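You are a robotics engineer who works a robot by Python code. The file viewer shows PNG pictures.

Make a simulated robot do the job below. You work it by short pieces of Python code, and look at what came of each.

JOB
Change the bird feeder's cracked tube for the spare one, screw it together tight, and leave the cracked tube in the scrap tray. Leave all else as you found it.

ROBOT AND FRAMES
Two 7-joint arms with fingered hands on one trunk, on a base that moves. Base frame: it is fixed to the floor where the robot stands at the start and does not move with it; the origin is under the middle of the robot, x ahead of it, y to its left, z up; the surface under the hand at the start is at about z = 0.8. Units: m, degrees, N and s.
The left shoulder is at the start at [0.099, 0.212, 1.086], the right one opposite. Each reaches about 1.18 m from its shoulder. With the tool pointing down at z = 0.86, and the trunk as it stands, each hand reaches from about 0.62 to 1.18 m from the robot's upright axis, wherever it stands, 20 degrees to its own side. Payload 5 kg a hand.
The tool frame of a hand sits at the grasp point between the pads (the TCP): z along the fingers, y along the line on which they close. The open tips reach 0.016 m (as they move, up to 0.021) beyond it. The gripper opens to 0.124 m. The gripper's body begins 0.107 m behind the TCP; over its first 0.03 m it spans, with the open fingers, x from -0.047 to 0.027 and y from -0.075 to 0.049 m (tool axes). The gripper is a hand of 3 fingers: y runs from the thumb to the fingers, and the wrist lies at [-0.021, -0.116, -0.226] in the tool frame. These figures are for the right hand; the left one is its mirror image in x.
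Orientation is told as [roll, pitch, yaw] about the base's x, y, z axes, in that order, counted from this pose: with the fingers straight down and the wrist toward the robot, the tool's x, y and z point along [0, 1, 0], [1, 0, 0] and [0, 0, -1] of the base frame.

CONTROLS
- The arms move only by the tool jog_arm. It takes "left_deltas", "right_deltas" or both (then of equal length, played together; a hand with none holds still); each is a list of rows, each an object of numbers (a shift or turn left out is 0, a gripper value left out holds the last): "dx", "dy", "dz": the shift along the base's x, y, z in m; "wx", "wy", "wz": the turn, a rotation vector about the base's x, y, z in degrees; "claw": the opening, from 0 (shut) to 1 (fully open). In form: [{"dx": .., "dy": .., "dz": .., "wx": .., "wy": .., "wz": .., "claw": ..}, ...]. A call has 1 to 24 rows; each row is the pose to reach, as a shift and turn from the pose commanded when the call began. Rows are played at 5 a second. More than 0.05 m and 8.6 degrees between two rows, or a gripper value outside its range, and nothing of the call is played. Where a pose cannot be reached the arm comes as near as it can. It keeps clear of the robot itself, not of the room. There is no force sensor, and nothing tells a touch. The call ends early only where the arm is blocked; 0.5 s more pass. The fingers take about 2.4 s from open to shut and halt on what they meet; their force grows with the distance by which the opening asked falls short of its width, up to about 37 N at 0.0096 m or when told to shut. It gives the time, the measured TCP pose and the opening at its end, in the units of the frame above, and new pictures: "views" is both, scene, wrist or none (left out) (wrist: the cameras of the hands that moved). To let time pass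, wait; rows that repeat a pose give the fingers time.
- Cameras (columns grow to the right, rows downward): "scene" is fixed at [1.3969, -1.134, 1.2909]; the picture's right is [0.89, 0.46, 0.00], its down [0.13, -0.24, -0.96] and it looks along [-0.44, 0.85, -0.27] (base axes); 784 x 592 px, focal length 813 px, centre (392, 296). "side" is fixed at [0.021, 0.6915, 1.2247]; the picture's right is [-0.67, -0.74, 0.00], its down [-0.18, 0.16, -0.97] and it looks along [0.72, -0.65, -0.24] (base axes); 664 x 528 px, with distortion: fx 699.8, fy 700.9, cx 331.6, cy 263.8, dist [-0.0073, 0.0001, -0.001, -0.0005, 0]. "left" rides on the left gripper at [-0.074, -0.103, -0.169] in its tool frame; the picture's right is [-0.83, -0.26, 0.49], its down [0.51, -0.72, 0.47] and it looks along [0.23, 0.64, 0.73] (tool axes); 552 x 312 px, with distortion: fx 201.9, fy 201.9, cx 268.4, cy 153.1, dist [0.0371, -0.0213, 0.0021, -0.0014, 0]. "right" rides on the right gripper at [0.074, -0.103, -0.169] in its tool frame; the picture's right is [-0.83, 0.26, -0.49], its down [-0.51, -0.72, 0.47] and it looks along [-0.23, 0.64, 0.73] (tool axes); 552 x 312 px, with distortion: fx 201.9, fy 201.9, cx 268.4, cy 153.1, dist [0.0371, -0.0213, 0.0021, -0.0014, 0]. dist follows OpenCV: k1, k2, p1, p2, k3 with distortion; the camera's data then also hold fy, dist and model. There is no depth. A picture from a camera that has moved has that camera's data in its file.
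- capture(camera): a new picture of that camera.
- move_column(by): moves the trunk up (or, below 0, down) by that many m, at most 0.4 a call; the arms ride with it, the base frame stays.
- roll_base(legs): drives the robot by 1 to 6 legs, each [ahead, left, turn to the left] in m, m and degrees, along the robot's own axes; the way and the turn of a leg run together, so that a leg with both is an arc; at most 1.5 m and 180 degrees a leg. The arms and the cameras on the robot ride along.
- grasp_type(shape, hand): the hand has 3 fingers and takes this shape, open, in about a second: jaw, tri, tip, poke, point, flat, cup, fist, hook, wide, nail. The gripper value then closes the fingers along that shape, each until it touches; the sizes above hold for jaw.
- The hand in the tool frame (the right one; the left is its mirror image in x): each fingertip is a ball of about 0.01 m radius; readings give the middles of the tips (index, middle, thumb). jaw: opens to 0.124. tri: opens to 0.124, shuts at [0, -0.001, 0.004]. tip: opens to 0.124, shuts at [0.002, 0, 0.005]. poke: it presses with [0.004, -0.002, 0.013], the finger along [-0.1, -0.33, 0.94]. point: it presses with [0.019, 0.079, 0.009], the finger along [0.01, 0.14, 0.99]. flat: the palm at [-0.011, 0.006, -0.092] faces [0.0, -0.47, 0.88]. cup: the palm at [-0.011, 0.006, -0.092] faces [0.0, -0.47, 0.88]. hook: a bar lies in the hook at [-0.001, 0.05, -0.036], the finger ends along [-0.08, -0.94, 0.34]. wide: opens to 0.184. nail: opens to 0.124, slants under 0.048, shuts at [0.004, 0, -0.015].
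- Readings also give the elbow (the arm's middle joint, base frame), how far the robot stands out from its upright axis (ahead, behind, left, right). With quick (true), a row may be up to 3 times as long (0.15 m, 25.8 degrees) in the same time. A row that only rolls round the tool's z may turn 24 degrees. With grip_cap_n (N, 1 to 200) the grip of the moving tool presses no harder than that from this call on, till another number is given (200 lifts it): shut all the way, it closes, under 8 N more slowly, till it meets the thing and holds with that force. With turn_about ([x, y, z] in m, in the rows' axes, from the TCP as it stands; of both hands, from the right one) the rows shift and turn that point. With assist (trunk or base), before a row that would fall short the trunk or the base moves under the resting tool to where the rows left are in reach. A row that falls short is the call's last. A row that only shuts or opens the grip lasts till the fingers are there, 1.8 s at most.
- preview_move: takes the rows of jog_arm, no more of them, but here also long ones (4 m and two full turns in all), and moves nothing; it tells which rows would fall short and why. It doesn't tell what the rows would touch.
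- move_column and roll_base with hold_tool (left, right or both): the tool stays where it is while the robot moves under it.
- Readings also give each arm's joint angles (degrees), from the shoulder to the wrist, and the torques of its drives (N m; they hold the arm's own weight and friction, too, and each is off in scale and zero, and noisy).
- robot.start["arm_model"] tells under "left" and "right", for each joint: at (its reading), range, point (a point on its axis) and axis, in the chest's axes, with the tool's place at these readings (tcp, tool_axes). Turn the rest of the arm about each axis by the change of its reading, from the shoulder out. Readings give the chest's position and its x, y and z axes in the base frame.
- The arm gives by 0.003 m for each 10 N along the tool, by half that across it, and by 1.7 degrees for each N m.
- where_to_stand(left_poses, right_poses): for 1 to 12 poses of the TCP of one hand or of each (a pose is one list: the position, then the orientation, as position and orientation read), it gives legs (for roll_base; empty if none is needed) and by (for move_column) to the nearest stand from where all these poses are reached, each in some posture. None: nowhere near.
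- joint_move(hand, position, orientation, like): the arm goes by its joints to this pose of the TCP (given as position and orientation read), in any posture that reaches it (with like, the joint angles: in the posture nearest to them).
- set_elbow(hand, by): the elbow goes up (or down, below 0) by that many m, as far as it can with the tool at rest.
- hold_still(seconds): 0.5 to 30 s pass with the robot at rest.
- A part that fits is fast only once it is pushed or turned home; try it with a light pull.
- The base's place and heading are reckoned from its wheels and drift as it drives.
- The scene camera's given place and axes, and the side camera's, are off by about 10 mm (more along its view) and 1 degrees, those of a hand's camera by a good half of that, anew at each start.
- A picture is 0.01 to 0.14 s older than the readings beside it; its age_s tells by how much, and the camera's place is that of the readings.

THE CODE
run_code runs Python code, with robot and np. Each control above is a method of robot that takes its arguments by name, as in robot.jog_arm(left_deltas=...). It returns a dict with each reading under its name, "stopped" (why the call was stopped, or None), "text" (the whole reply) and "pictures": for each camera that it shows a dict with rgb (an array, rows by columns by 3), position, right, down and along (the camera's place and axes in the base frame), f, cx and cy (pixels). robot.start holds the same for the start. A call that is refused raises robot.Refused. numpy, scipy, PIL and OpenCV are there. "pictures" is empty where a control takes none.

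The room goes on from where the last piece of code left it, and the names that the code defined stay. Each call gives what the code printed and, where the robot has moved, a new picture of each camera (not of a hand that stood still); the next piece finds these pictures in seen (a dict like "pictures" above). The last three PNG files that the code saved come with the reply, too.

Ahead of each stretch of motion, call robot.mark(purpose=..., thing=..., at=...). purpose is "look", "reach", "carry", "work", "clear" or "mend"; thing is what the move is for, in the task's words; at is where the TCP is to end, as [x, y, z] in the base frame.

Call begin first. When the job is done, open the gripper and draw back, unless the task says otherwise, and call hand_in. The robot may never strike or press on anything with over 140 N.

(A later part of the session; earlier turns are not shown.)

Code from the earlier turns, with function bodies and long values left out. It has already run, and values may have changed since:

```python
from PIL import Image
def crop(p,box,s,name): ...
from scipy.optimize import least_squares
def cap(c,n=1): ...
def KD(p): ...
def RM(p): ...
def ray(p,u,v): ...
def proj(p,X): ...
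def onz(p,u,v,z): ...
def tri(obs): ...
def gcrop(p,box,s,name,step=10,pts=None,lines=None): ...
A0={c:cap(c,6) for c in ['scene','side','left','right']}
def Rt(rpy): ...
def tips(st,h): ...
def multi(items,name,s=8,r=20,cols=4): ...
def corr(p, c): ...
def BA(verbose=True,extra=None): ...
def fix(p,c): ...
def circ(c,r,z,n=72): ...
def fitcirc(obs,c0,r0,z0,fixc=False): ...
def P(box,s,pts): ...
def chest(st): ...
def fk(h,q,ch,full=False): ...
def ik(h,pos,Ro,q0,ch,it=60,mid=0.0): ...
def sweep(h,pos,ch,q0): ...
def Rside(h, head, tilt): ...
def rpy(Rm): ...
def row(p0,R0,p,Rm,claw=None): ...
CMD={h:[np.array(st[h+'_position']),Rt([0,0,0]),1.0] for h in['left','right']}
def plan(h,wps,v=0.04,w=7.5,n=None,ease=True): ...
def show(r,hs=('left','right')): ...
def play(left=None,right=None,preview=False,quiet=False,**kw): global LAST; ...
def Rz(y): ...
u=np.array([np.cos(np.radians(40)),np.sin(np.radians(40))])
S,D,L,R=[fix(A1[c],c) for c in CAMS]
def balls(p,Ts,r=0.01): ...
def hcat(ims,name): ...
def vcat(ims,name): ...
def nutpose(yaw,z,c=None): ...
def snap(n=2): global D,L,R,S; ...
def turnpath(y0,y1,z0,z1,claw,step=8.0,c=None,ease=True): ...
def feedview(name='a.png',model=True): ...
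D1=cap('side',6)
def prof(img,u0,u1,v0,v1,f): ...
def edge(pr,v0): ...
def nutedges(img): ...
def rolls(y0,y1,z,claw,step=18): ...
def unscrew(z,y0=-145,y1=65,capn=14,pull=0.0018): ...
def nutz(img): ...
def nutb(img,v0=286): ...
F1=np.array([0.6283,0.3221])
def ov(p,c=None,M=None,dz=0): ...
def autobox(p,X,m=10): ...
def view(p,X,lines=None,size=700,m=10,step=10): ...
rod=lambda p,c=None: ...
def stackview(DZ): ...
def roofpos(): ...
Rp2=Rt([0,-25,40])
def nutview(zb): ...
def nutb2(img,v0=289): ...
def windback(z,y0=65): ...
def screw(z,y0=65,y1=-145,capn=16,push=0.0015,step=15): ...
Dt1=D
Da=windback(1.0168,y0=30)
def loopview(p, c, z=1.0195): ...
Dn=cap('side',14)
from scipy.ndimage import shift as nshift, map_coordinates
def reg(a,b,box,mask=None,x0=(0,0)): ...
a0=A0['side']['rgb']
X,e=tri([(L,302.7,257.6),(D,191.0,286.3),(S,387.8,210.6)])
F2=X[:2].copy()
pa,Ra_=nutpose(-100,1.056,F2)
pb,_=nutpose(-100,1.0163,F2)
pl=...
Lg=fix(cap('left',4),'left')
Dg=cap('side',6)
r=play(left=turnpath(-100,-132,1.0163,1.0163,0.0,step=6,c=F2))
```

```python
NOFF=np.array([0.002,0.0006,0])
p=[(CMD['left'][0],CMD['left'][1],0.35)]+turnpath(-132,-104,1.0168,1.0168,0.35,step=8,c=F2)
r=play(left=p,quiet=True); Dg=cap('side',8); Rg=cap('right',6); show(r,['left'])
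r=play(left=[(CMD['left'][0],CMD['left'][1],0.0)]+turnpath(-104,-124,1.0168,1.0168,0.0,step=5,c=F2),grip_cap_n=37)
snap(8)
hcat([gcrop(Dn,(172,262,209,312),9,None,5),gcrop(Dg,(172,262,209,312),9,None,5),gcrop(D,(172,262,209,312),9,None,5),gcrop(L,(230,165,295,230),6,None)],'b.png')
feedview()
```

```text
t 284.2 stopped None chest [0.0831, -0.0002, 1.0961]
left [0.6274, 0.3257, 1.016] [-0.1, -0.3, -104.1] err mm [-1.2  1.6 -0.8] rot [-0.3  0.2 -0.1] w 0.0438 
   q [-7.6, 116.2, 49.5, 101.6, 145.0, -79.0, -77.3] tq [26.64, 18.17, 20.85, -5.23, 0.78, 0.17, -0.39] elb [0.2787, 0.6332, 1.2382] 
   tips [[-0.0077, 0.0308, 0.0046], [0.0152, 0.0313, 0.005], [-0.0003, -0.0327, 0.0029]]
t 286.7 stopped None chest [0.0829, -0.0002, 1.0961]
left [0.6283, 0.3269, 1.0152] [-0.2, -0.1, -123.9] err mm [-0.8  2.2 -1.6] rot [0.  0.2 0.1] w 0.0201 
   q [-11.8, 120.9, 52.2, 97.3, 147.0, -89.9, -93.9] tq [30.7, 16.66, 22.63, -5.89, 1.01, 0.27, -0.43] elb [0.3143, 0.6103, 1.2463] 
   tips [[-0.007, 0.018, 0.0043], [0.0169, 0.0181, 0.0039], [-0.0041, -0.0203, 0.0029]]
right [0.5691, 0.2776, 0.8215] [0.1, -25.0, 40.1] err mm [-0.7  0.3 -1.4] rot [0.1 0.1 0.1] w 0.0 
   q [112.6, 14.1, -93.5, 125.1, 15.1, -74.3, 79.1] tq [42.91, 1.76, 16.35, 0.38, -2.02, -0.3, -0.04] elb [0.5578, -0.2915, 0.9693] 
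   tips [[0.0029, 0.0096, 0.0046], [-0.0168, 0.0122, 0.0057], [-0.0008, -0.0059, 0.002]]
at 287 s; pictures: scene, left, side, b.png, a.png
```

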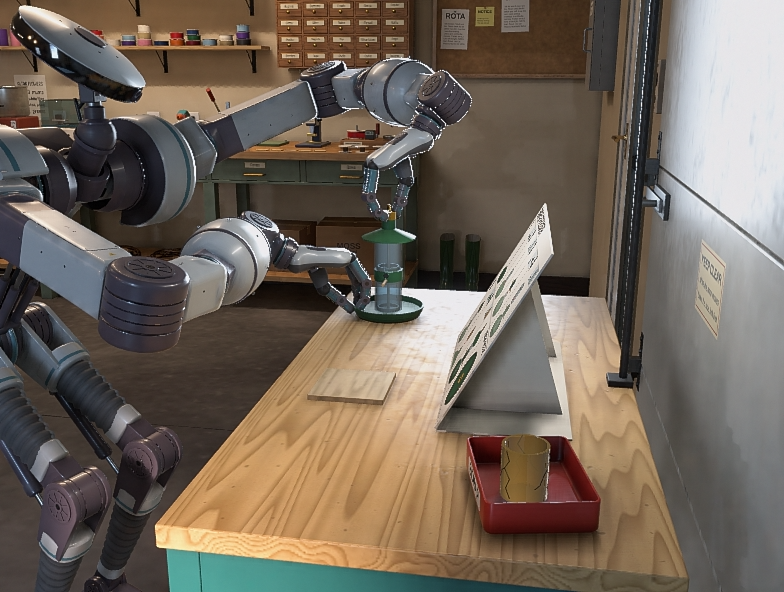

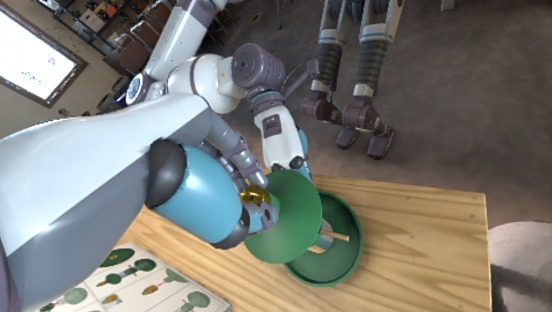

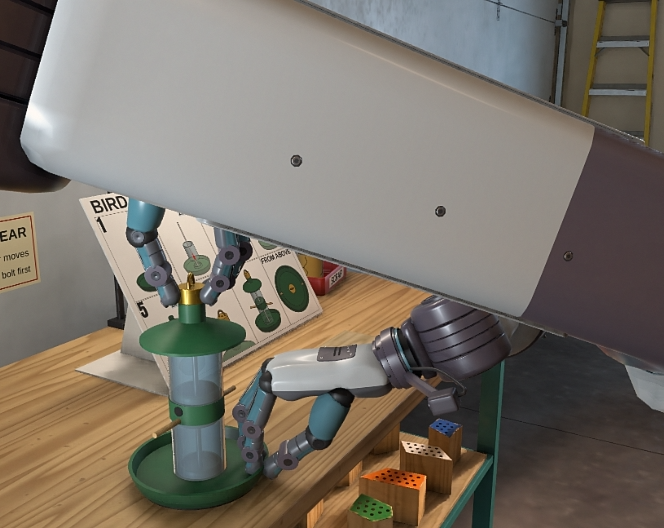

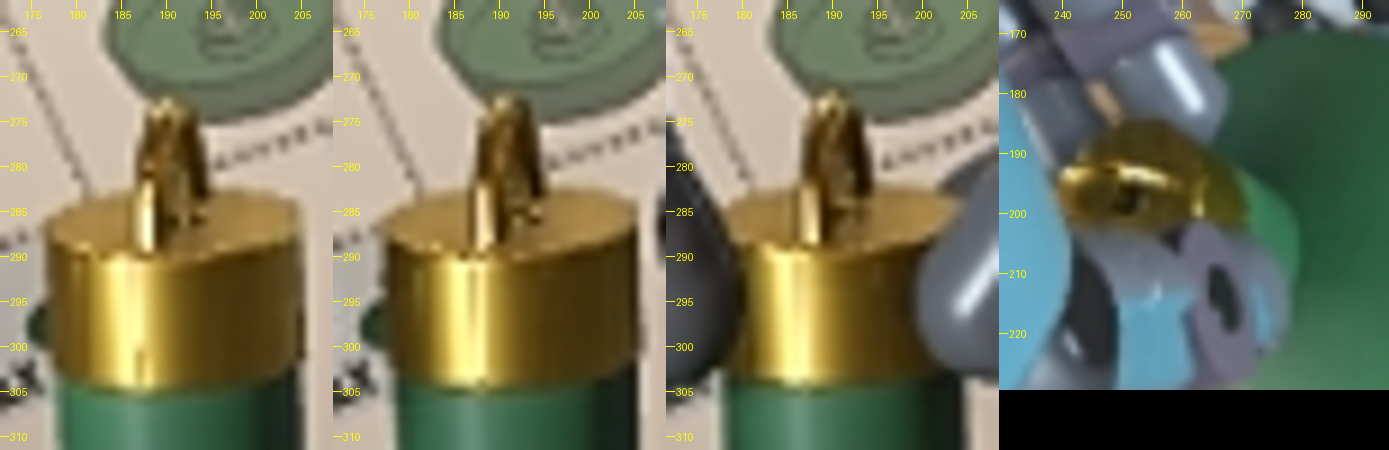

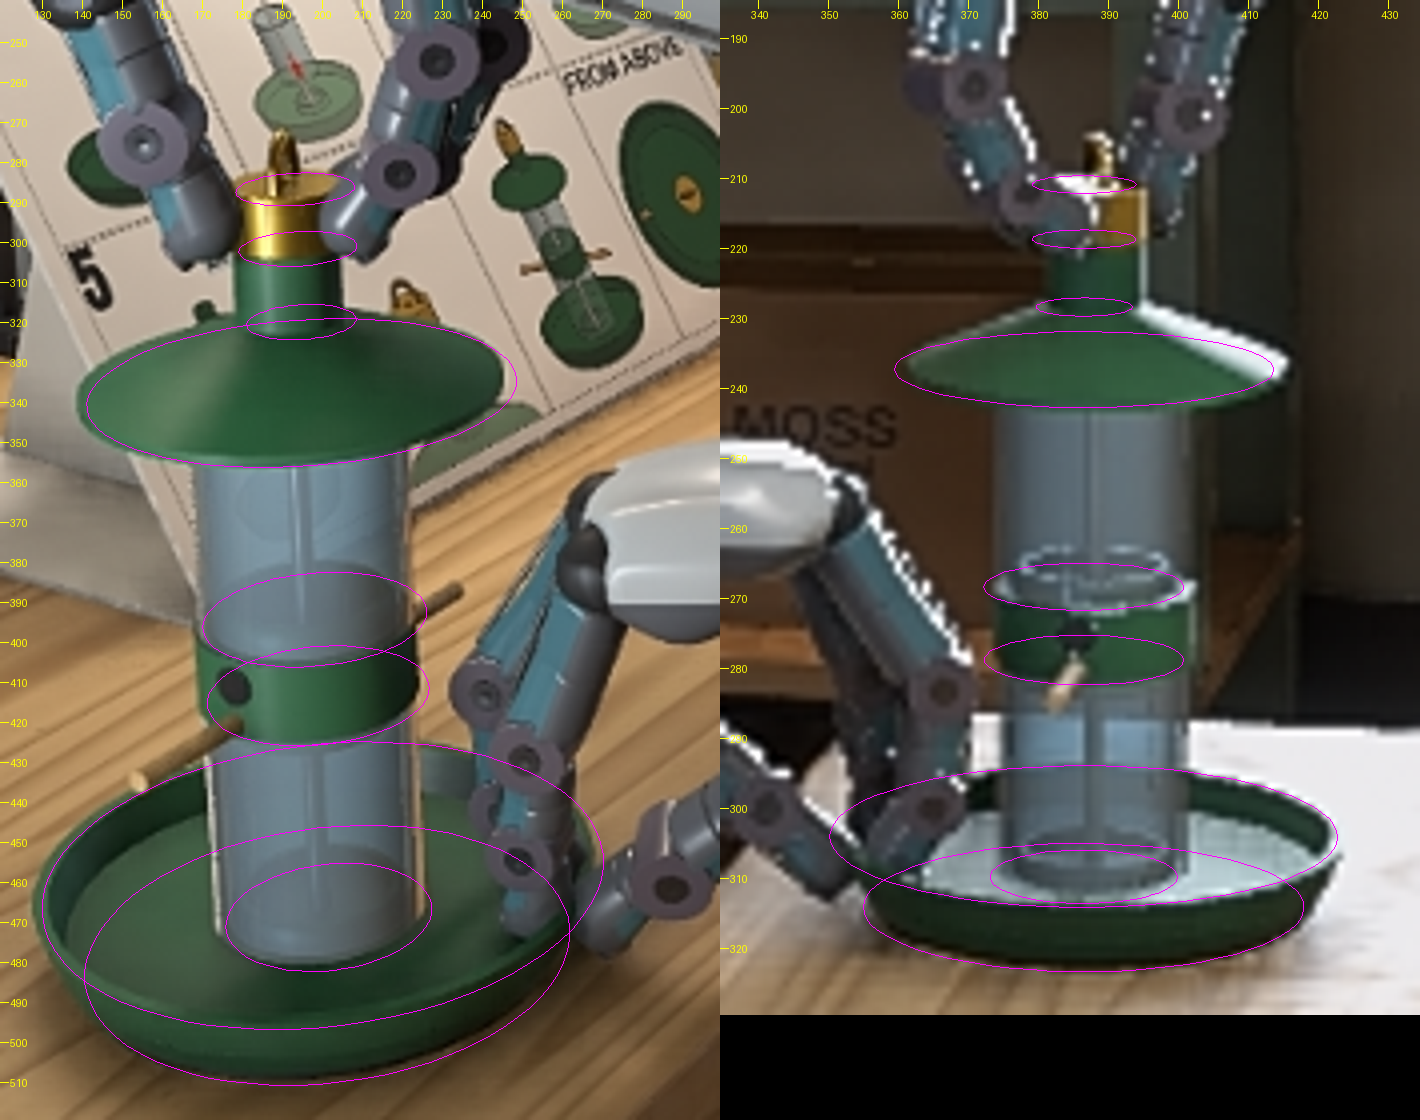

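```python
r=play(left=turnpath(-124,-139,1.0168,1.0168,0.0,step=5,c=F2))
snap(8)
hcat([gcrop(Dn,(172,262,209,312),9,None,5),gcrop(Dg,(172,262,209,312),9,None,5),gcrop(D,(172,262,209,312),9,None,5),gcrop(L,(230,165,295,230),6,None)],'b.png')
feedview()
```

```text
t 288.0 stopped None chest [0.0833, 0.0001, 1.0953]
left [0.6291, 0.327, 1.0153] [0.2, -0.3, -138.2] err mm [-0.5  2.  -1.5] rot [-0.3  0.1  0.8] w 0.0184 
   q [-14.2, 123.9, 54.0, 95.2, 146.5, -97.0, -105.3] tq [29.7, 15.6, 20.52, -3.71, 0.9, -0.98, -0.49] elb [0.3348, 0.5919, 1.2545] 
   tips [[-0.0113, 0.0134, 0.0044], [0.0164, 0.0189, 0.0043], [-0.0054, -0.0188, 0.0023]]
right [0.57, 0.2778, 0.8211] [0.1, -25.0, 40.0] err mm [ 0.2  0.5 -1.8] rot [0.1 0.1 0. ] w 0.0 
   q [112.6, 14.0, -93.5, 125.0, 15.1, -74.4, 79.1] tq [41.74, 1.68, 15.57, 0.64, -2.05, -0.43, -0.28] elb [0.5578, -0.2915, 0.9693] 
   tips [[0.0071, 0.0118, 0.0048], [-0.0168, 0.012, 0.0049], [0.0, -0.0057, 0.0018]]
at 288 s; pictures: scene, left, side, b.png, a.png
```

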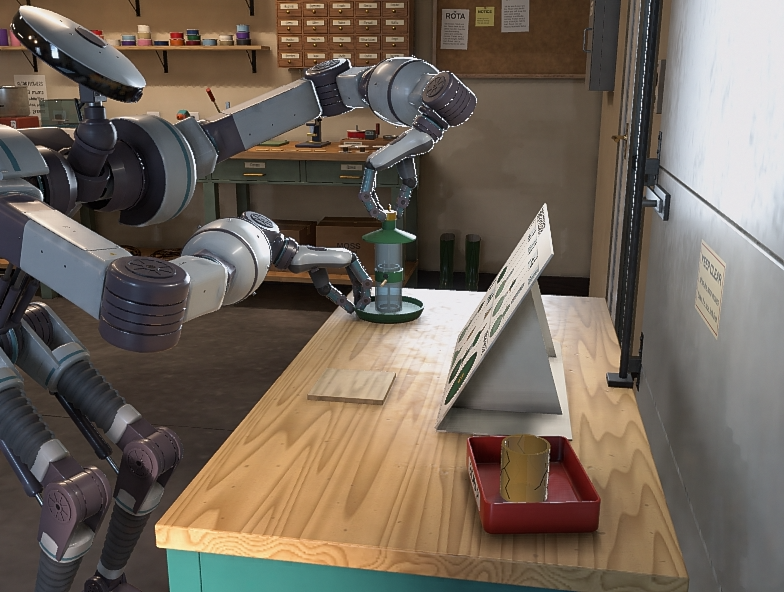

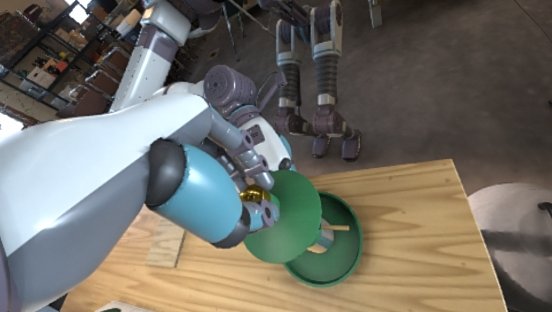

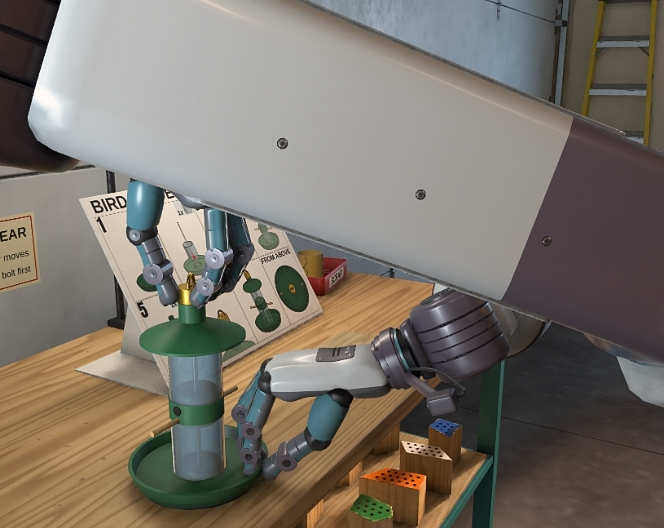

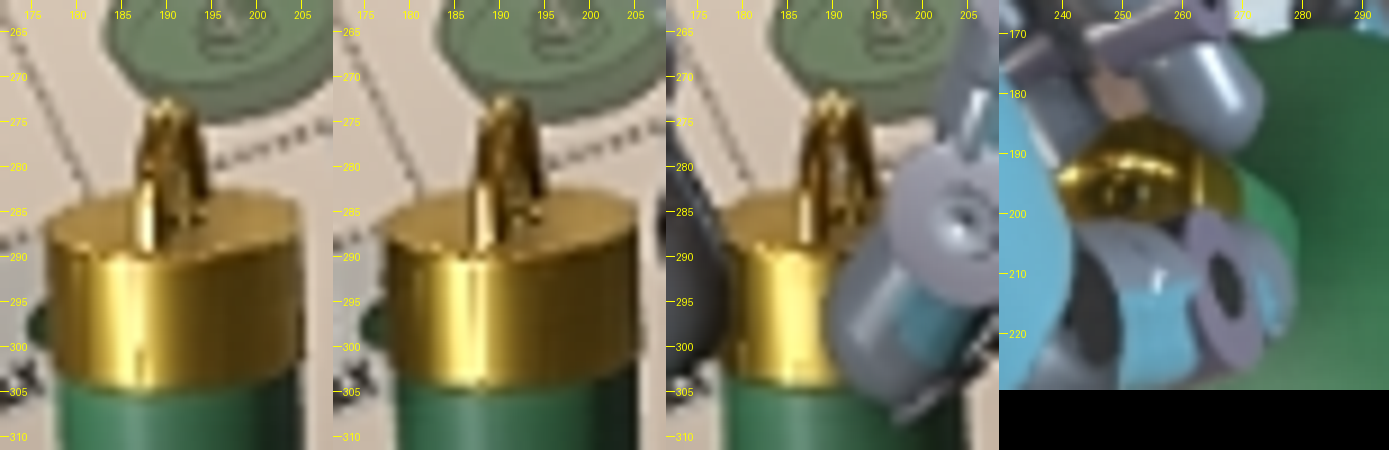

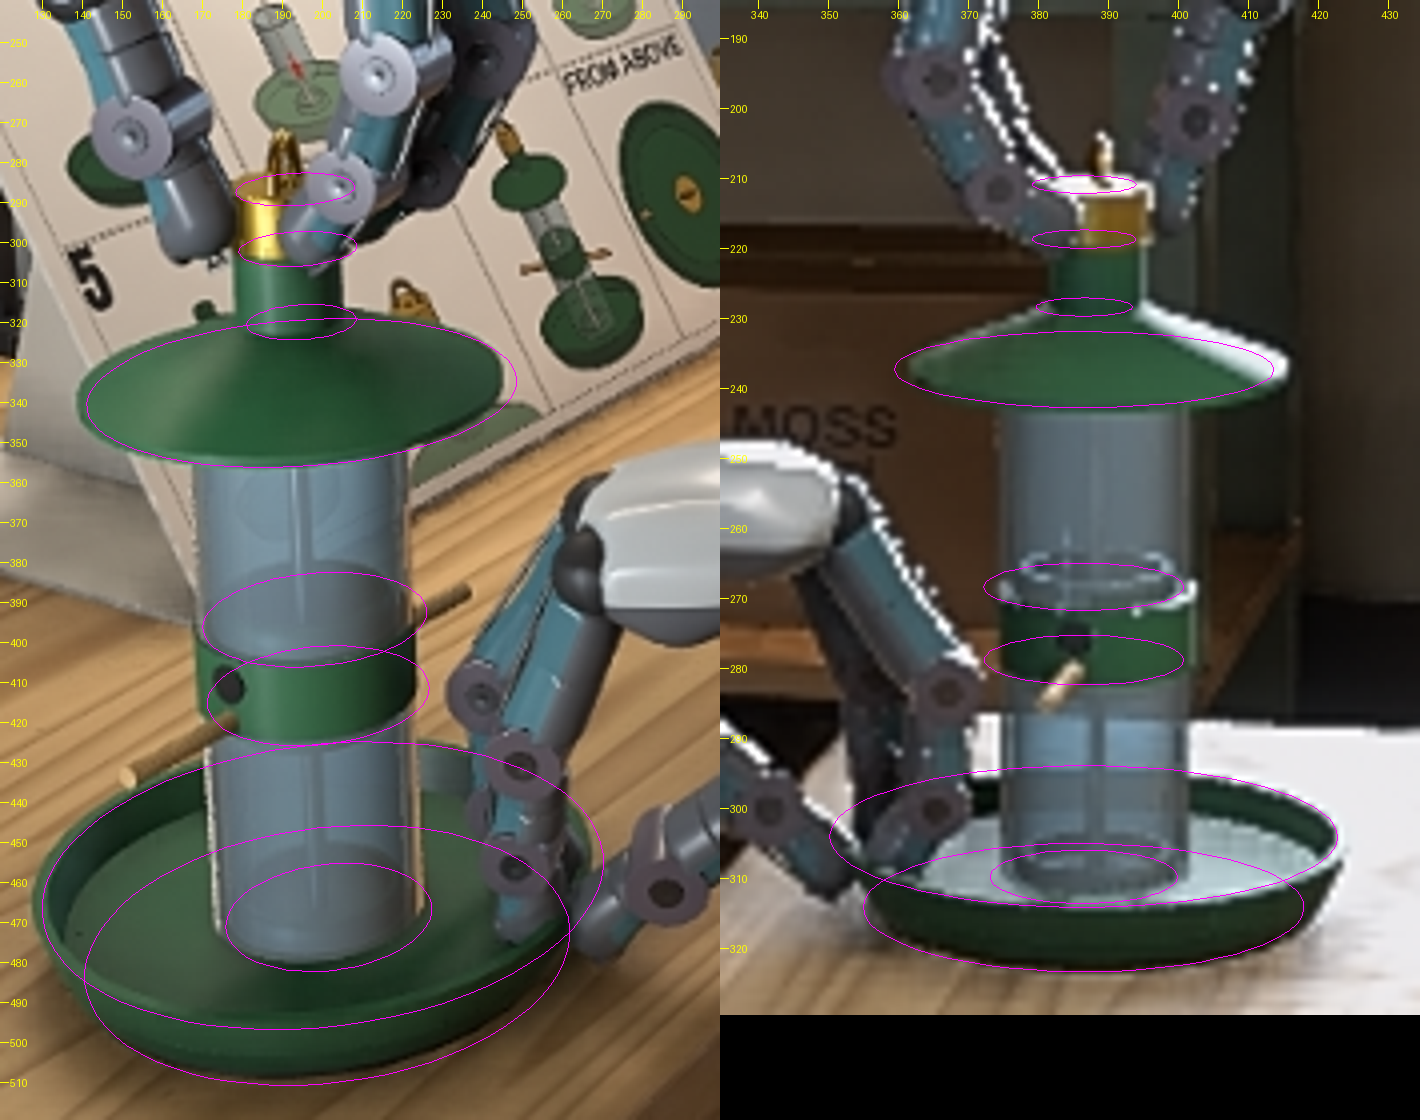

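```python
robot.mark(purpose='clear',thing="bird feeder's nut",at=[*F2,1.07])
r=play(left=[(CMD['left'][0],CMD['left'][1],0.40)],quiet=True)
w=r['left_grip_width']; err=np.array(r['left_position'])-CMD['left'][0]; print(w,err)
assert w>0.04 and np.linalg.norm(err)<0.005
r=play(left=plan('left',[(CMD['left'][0]+[0,0,0.055],None,0.5)],v=0.02),right=[(CMD['right'][0]+0.0015*np.r_[u,0],Rp2,0.12)],quiet=True)
robot.mark(purpose='clear',thing="bird feeder",at=[0.56,0.48,1.14])
p0r=CMD['right'][0]
pl=plan('left',[([0.61,0.37,1.12],Rz(-105),0.75),([0.56,0.48,1.14],Rz(-55),1.0)],v=0.03)
pr=plan('right',[(p0r-0.04*Rp2[:,2]-0.003*np.r_[u,0],Rp2,0.14),([0.545,0.20,0.92],Rt([0,-22,38]),0.45),([0.56,0.07,1.0],Rt([0,-15,30]),1.0)],v=0.022)
play(pl,pr,preview=True)
r=play(pl,pr)
snap(8)
hcat([gcrop(A0['scene'],(340,195,430,330),6,None),gcrop(S,(340,195,430,330),6,None),gcrop(S,(450,415,615,550),3,None,20)],'a.png')
hcat([gcrop(A0['side'],(120,265,280,520),4,None),gcrop(D,(120,265,280,520),4,None)],'b.png')
d=np.abs(S['rgb'].astype(float)-A0['scene']['rgb']).mean(2)
Image.fromarray(np.clip(d*4,0,255).astype(np.uint8)).save('c.png')
```

```text
0.0493 [-0.00075745  0.00062806 -0.0016    ]
15 rows: every row is in reach
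left fingertips at the last pose, as now bent (base frame): [[0.576, 0.442, 1.134], [0.595, 0.457, 1.134], [0.536, 0.514, 1.135]]
right fingertips at the last pose, as now bent (base frame): [[0.572, 0.087, 0.999], [0.584, 0.064, 0.999], [0.547, 0.062, 0.992]]
t 294.6 stopped None chest [0.0823, 0.0006, 1.0991]
left [0.5591, 0.481, 1.1386] [-0.1, 0.2, -55.0] err mm [-0.9  1.  -1.4] rot [0.1 0.2 0. ] w 0.1187 
   q [20.2, 94.6, 47.4, 104.2, 123.4, -87.6, -29.9] tq [14.54, 33.55, 19.91, -2.33, 0.22, 1.16, -0.43] elb [0.1378, 0.6881, 1.1431] 
   tips [[-0.0096, 0.0711, 0.0047], [0.016, 0.0708, 0.0053], [0.0, -0.073, 0.0021]]
right [0.5617, 0.0692, 0.9999] [-0.2, -15.0, 30.0] err mm [ 1.7 -0.8 -0.1] rot [-0.2 -0.1 -0.1] w 0.074 
   q [127.6, 35.6, -74.8, 140.0, 53.1, -84.7, 73.6] tq [37.52, 3.63, 11.86, -5.8, -1.01, 0.23, -0.24] elb [0.5088, -0.4635, 1.1092] 
   tips [[0.009, 0.0474, 0.0052], [-0.0155, 0.0481, 0.0048], [0.0002, -0.0485, 0.0035]]
at 295 s; pictures: scene, right, left, side, a.png, b.png, c.png
```

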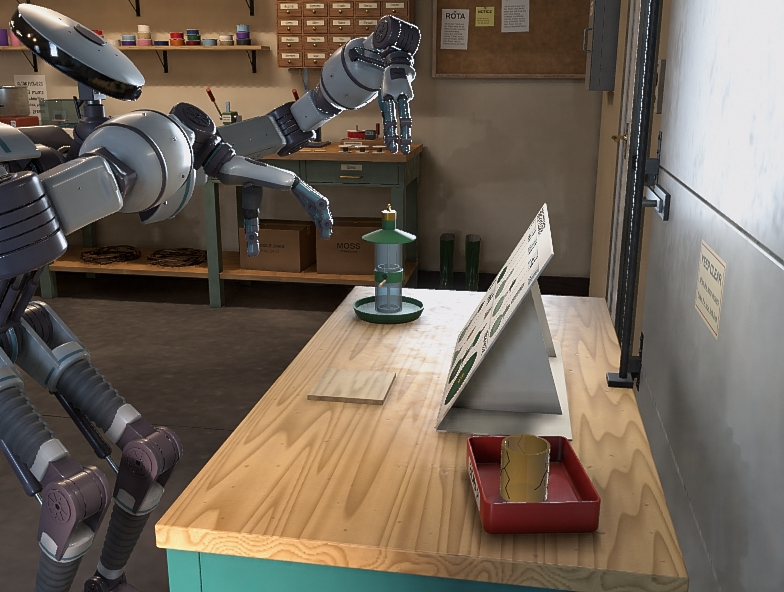

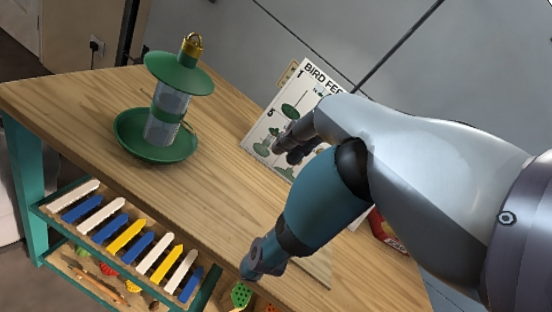

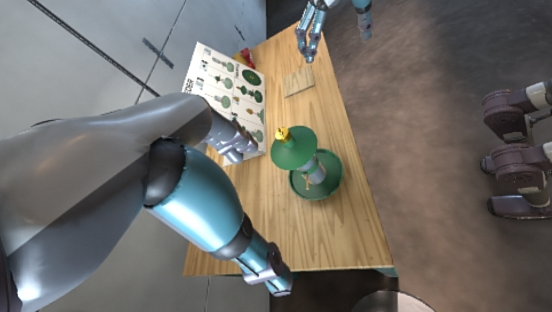

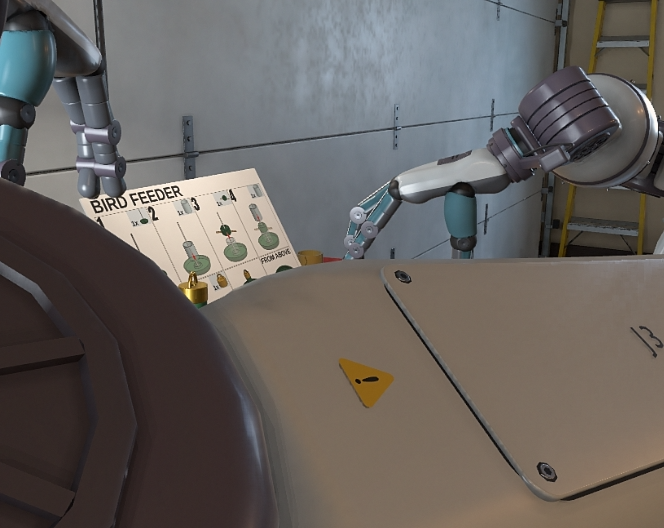

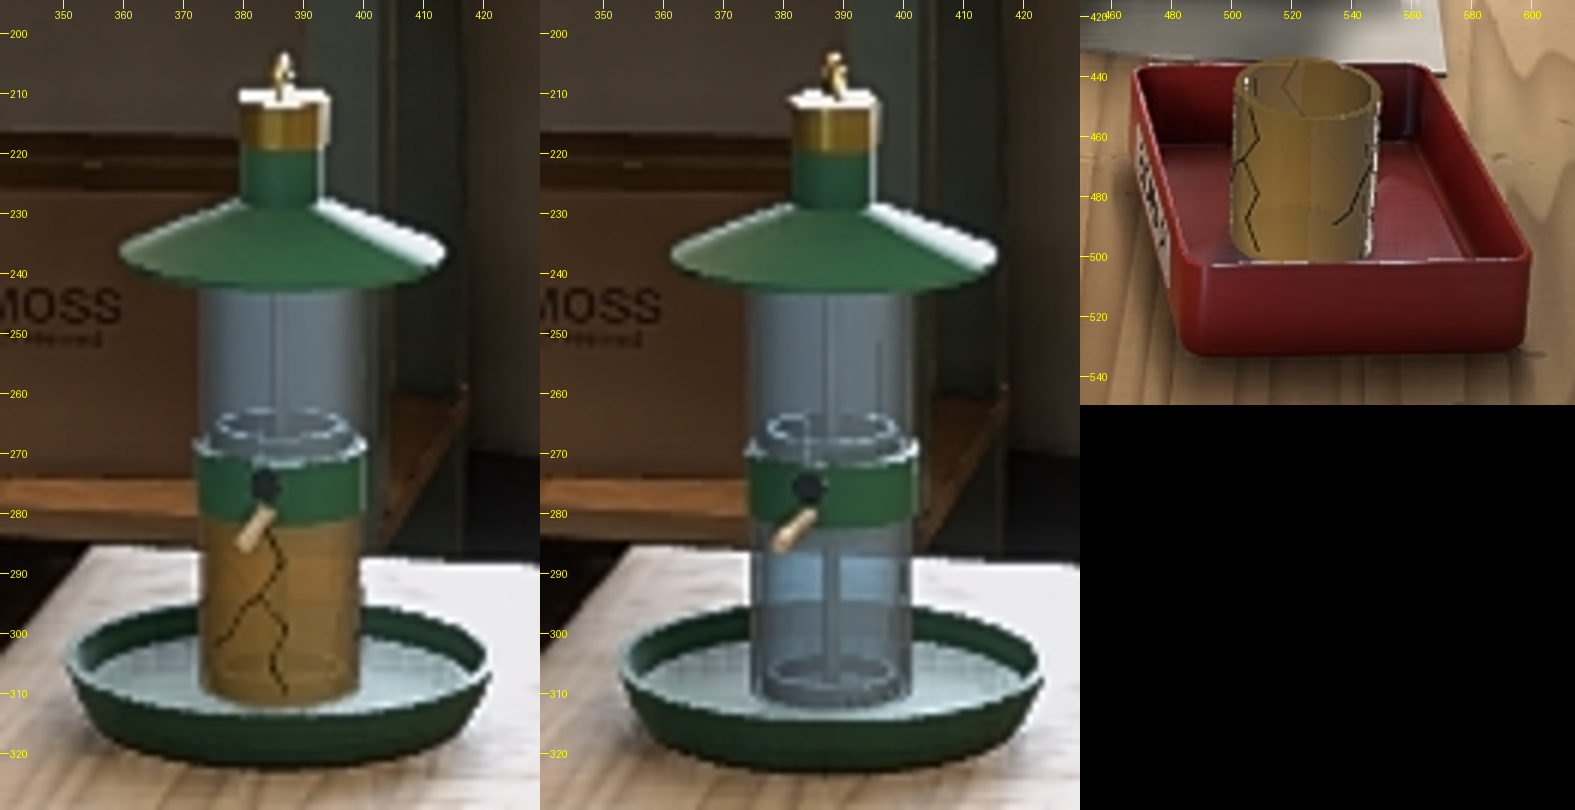

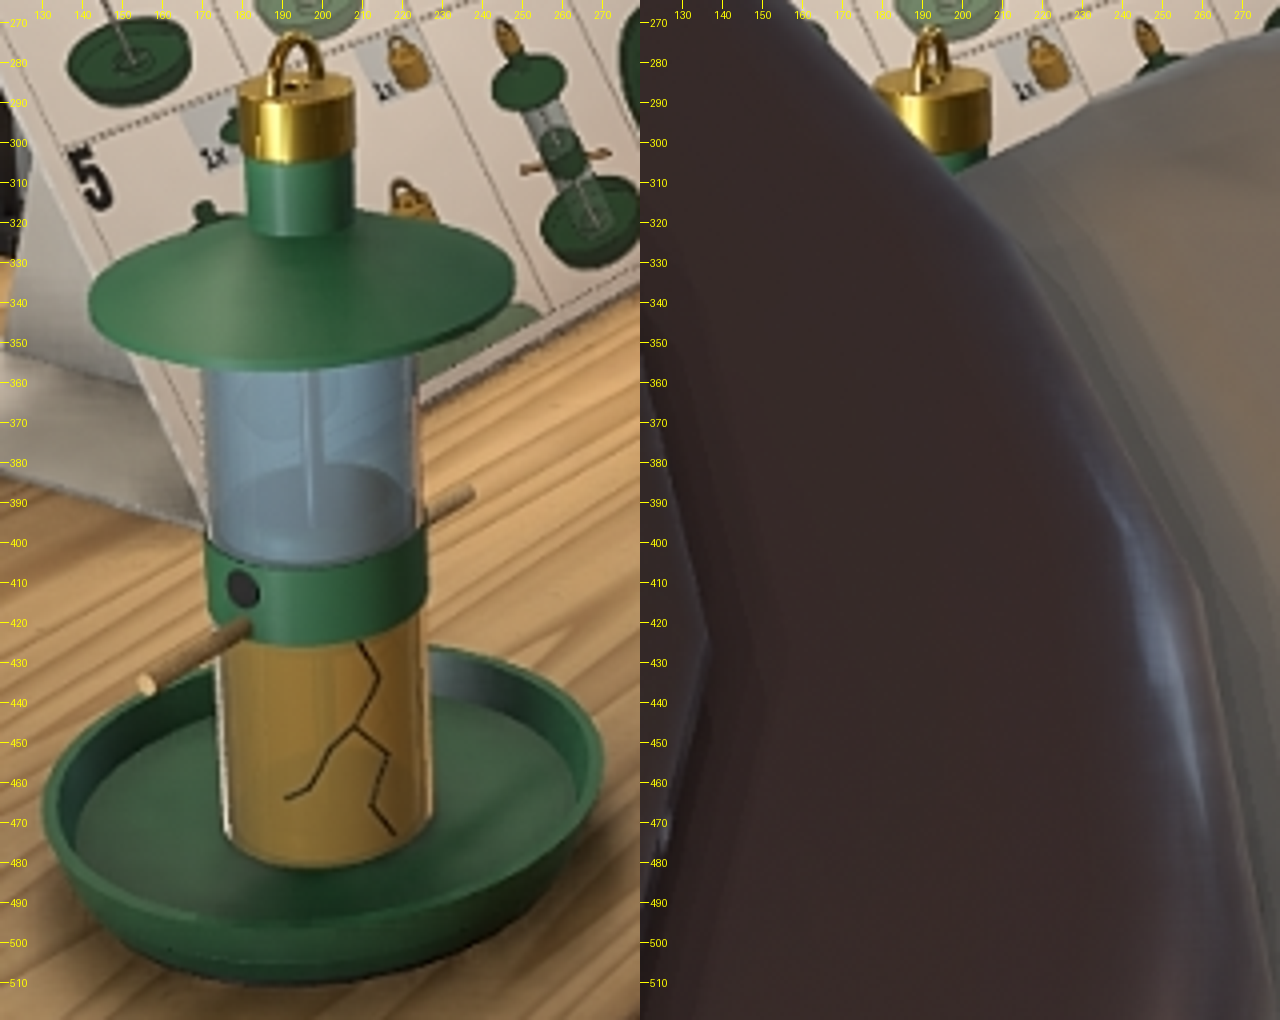

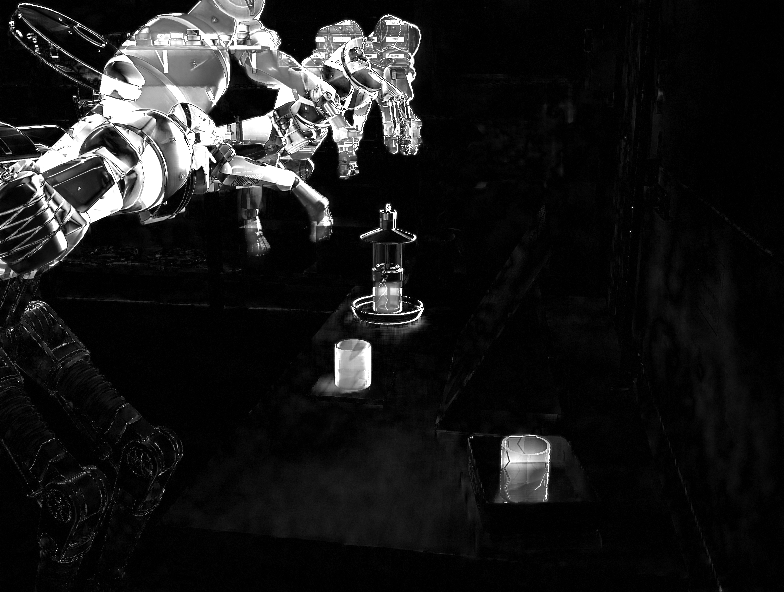

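Request:
hand_in()

```text
Handed in.
```

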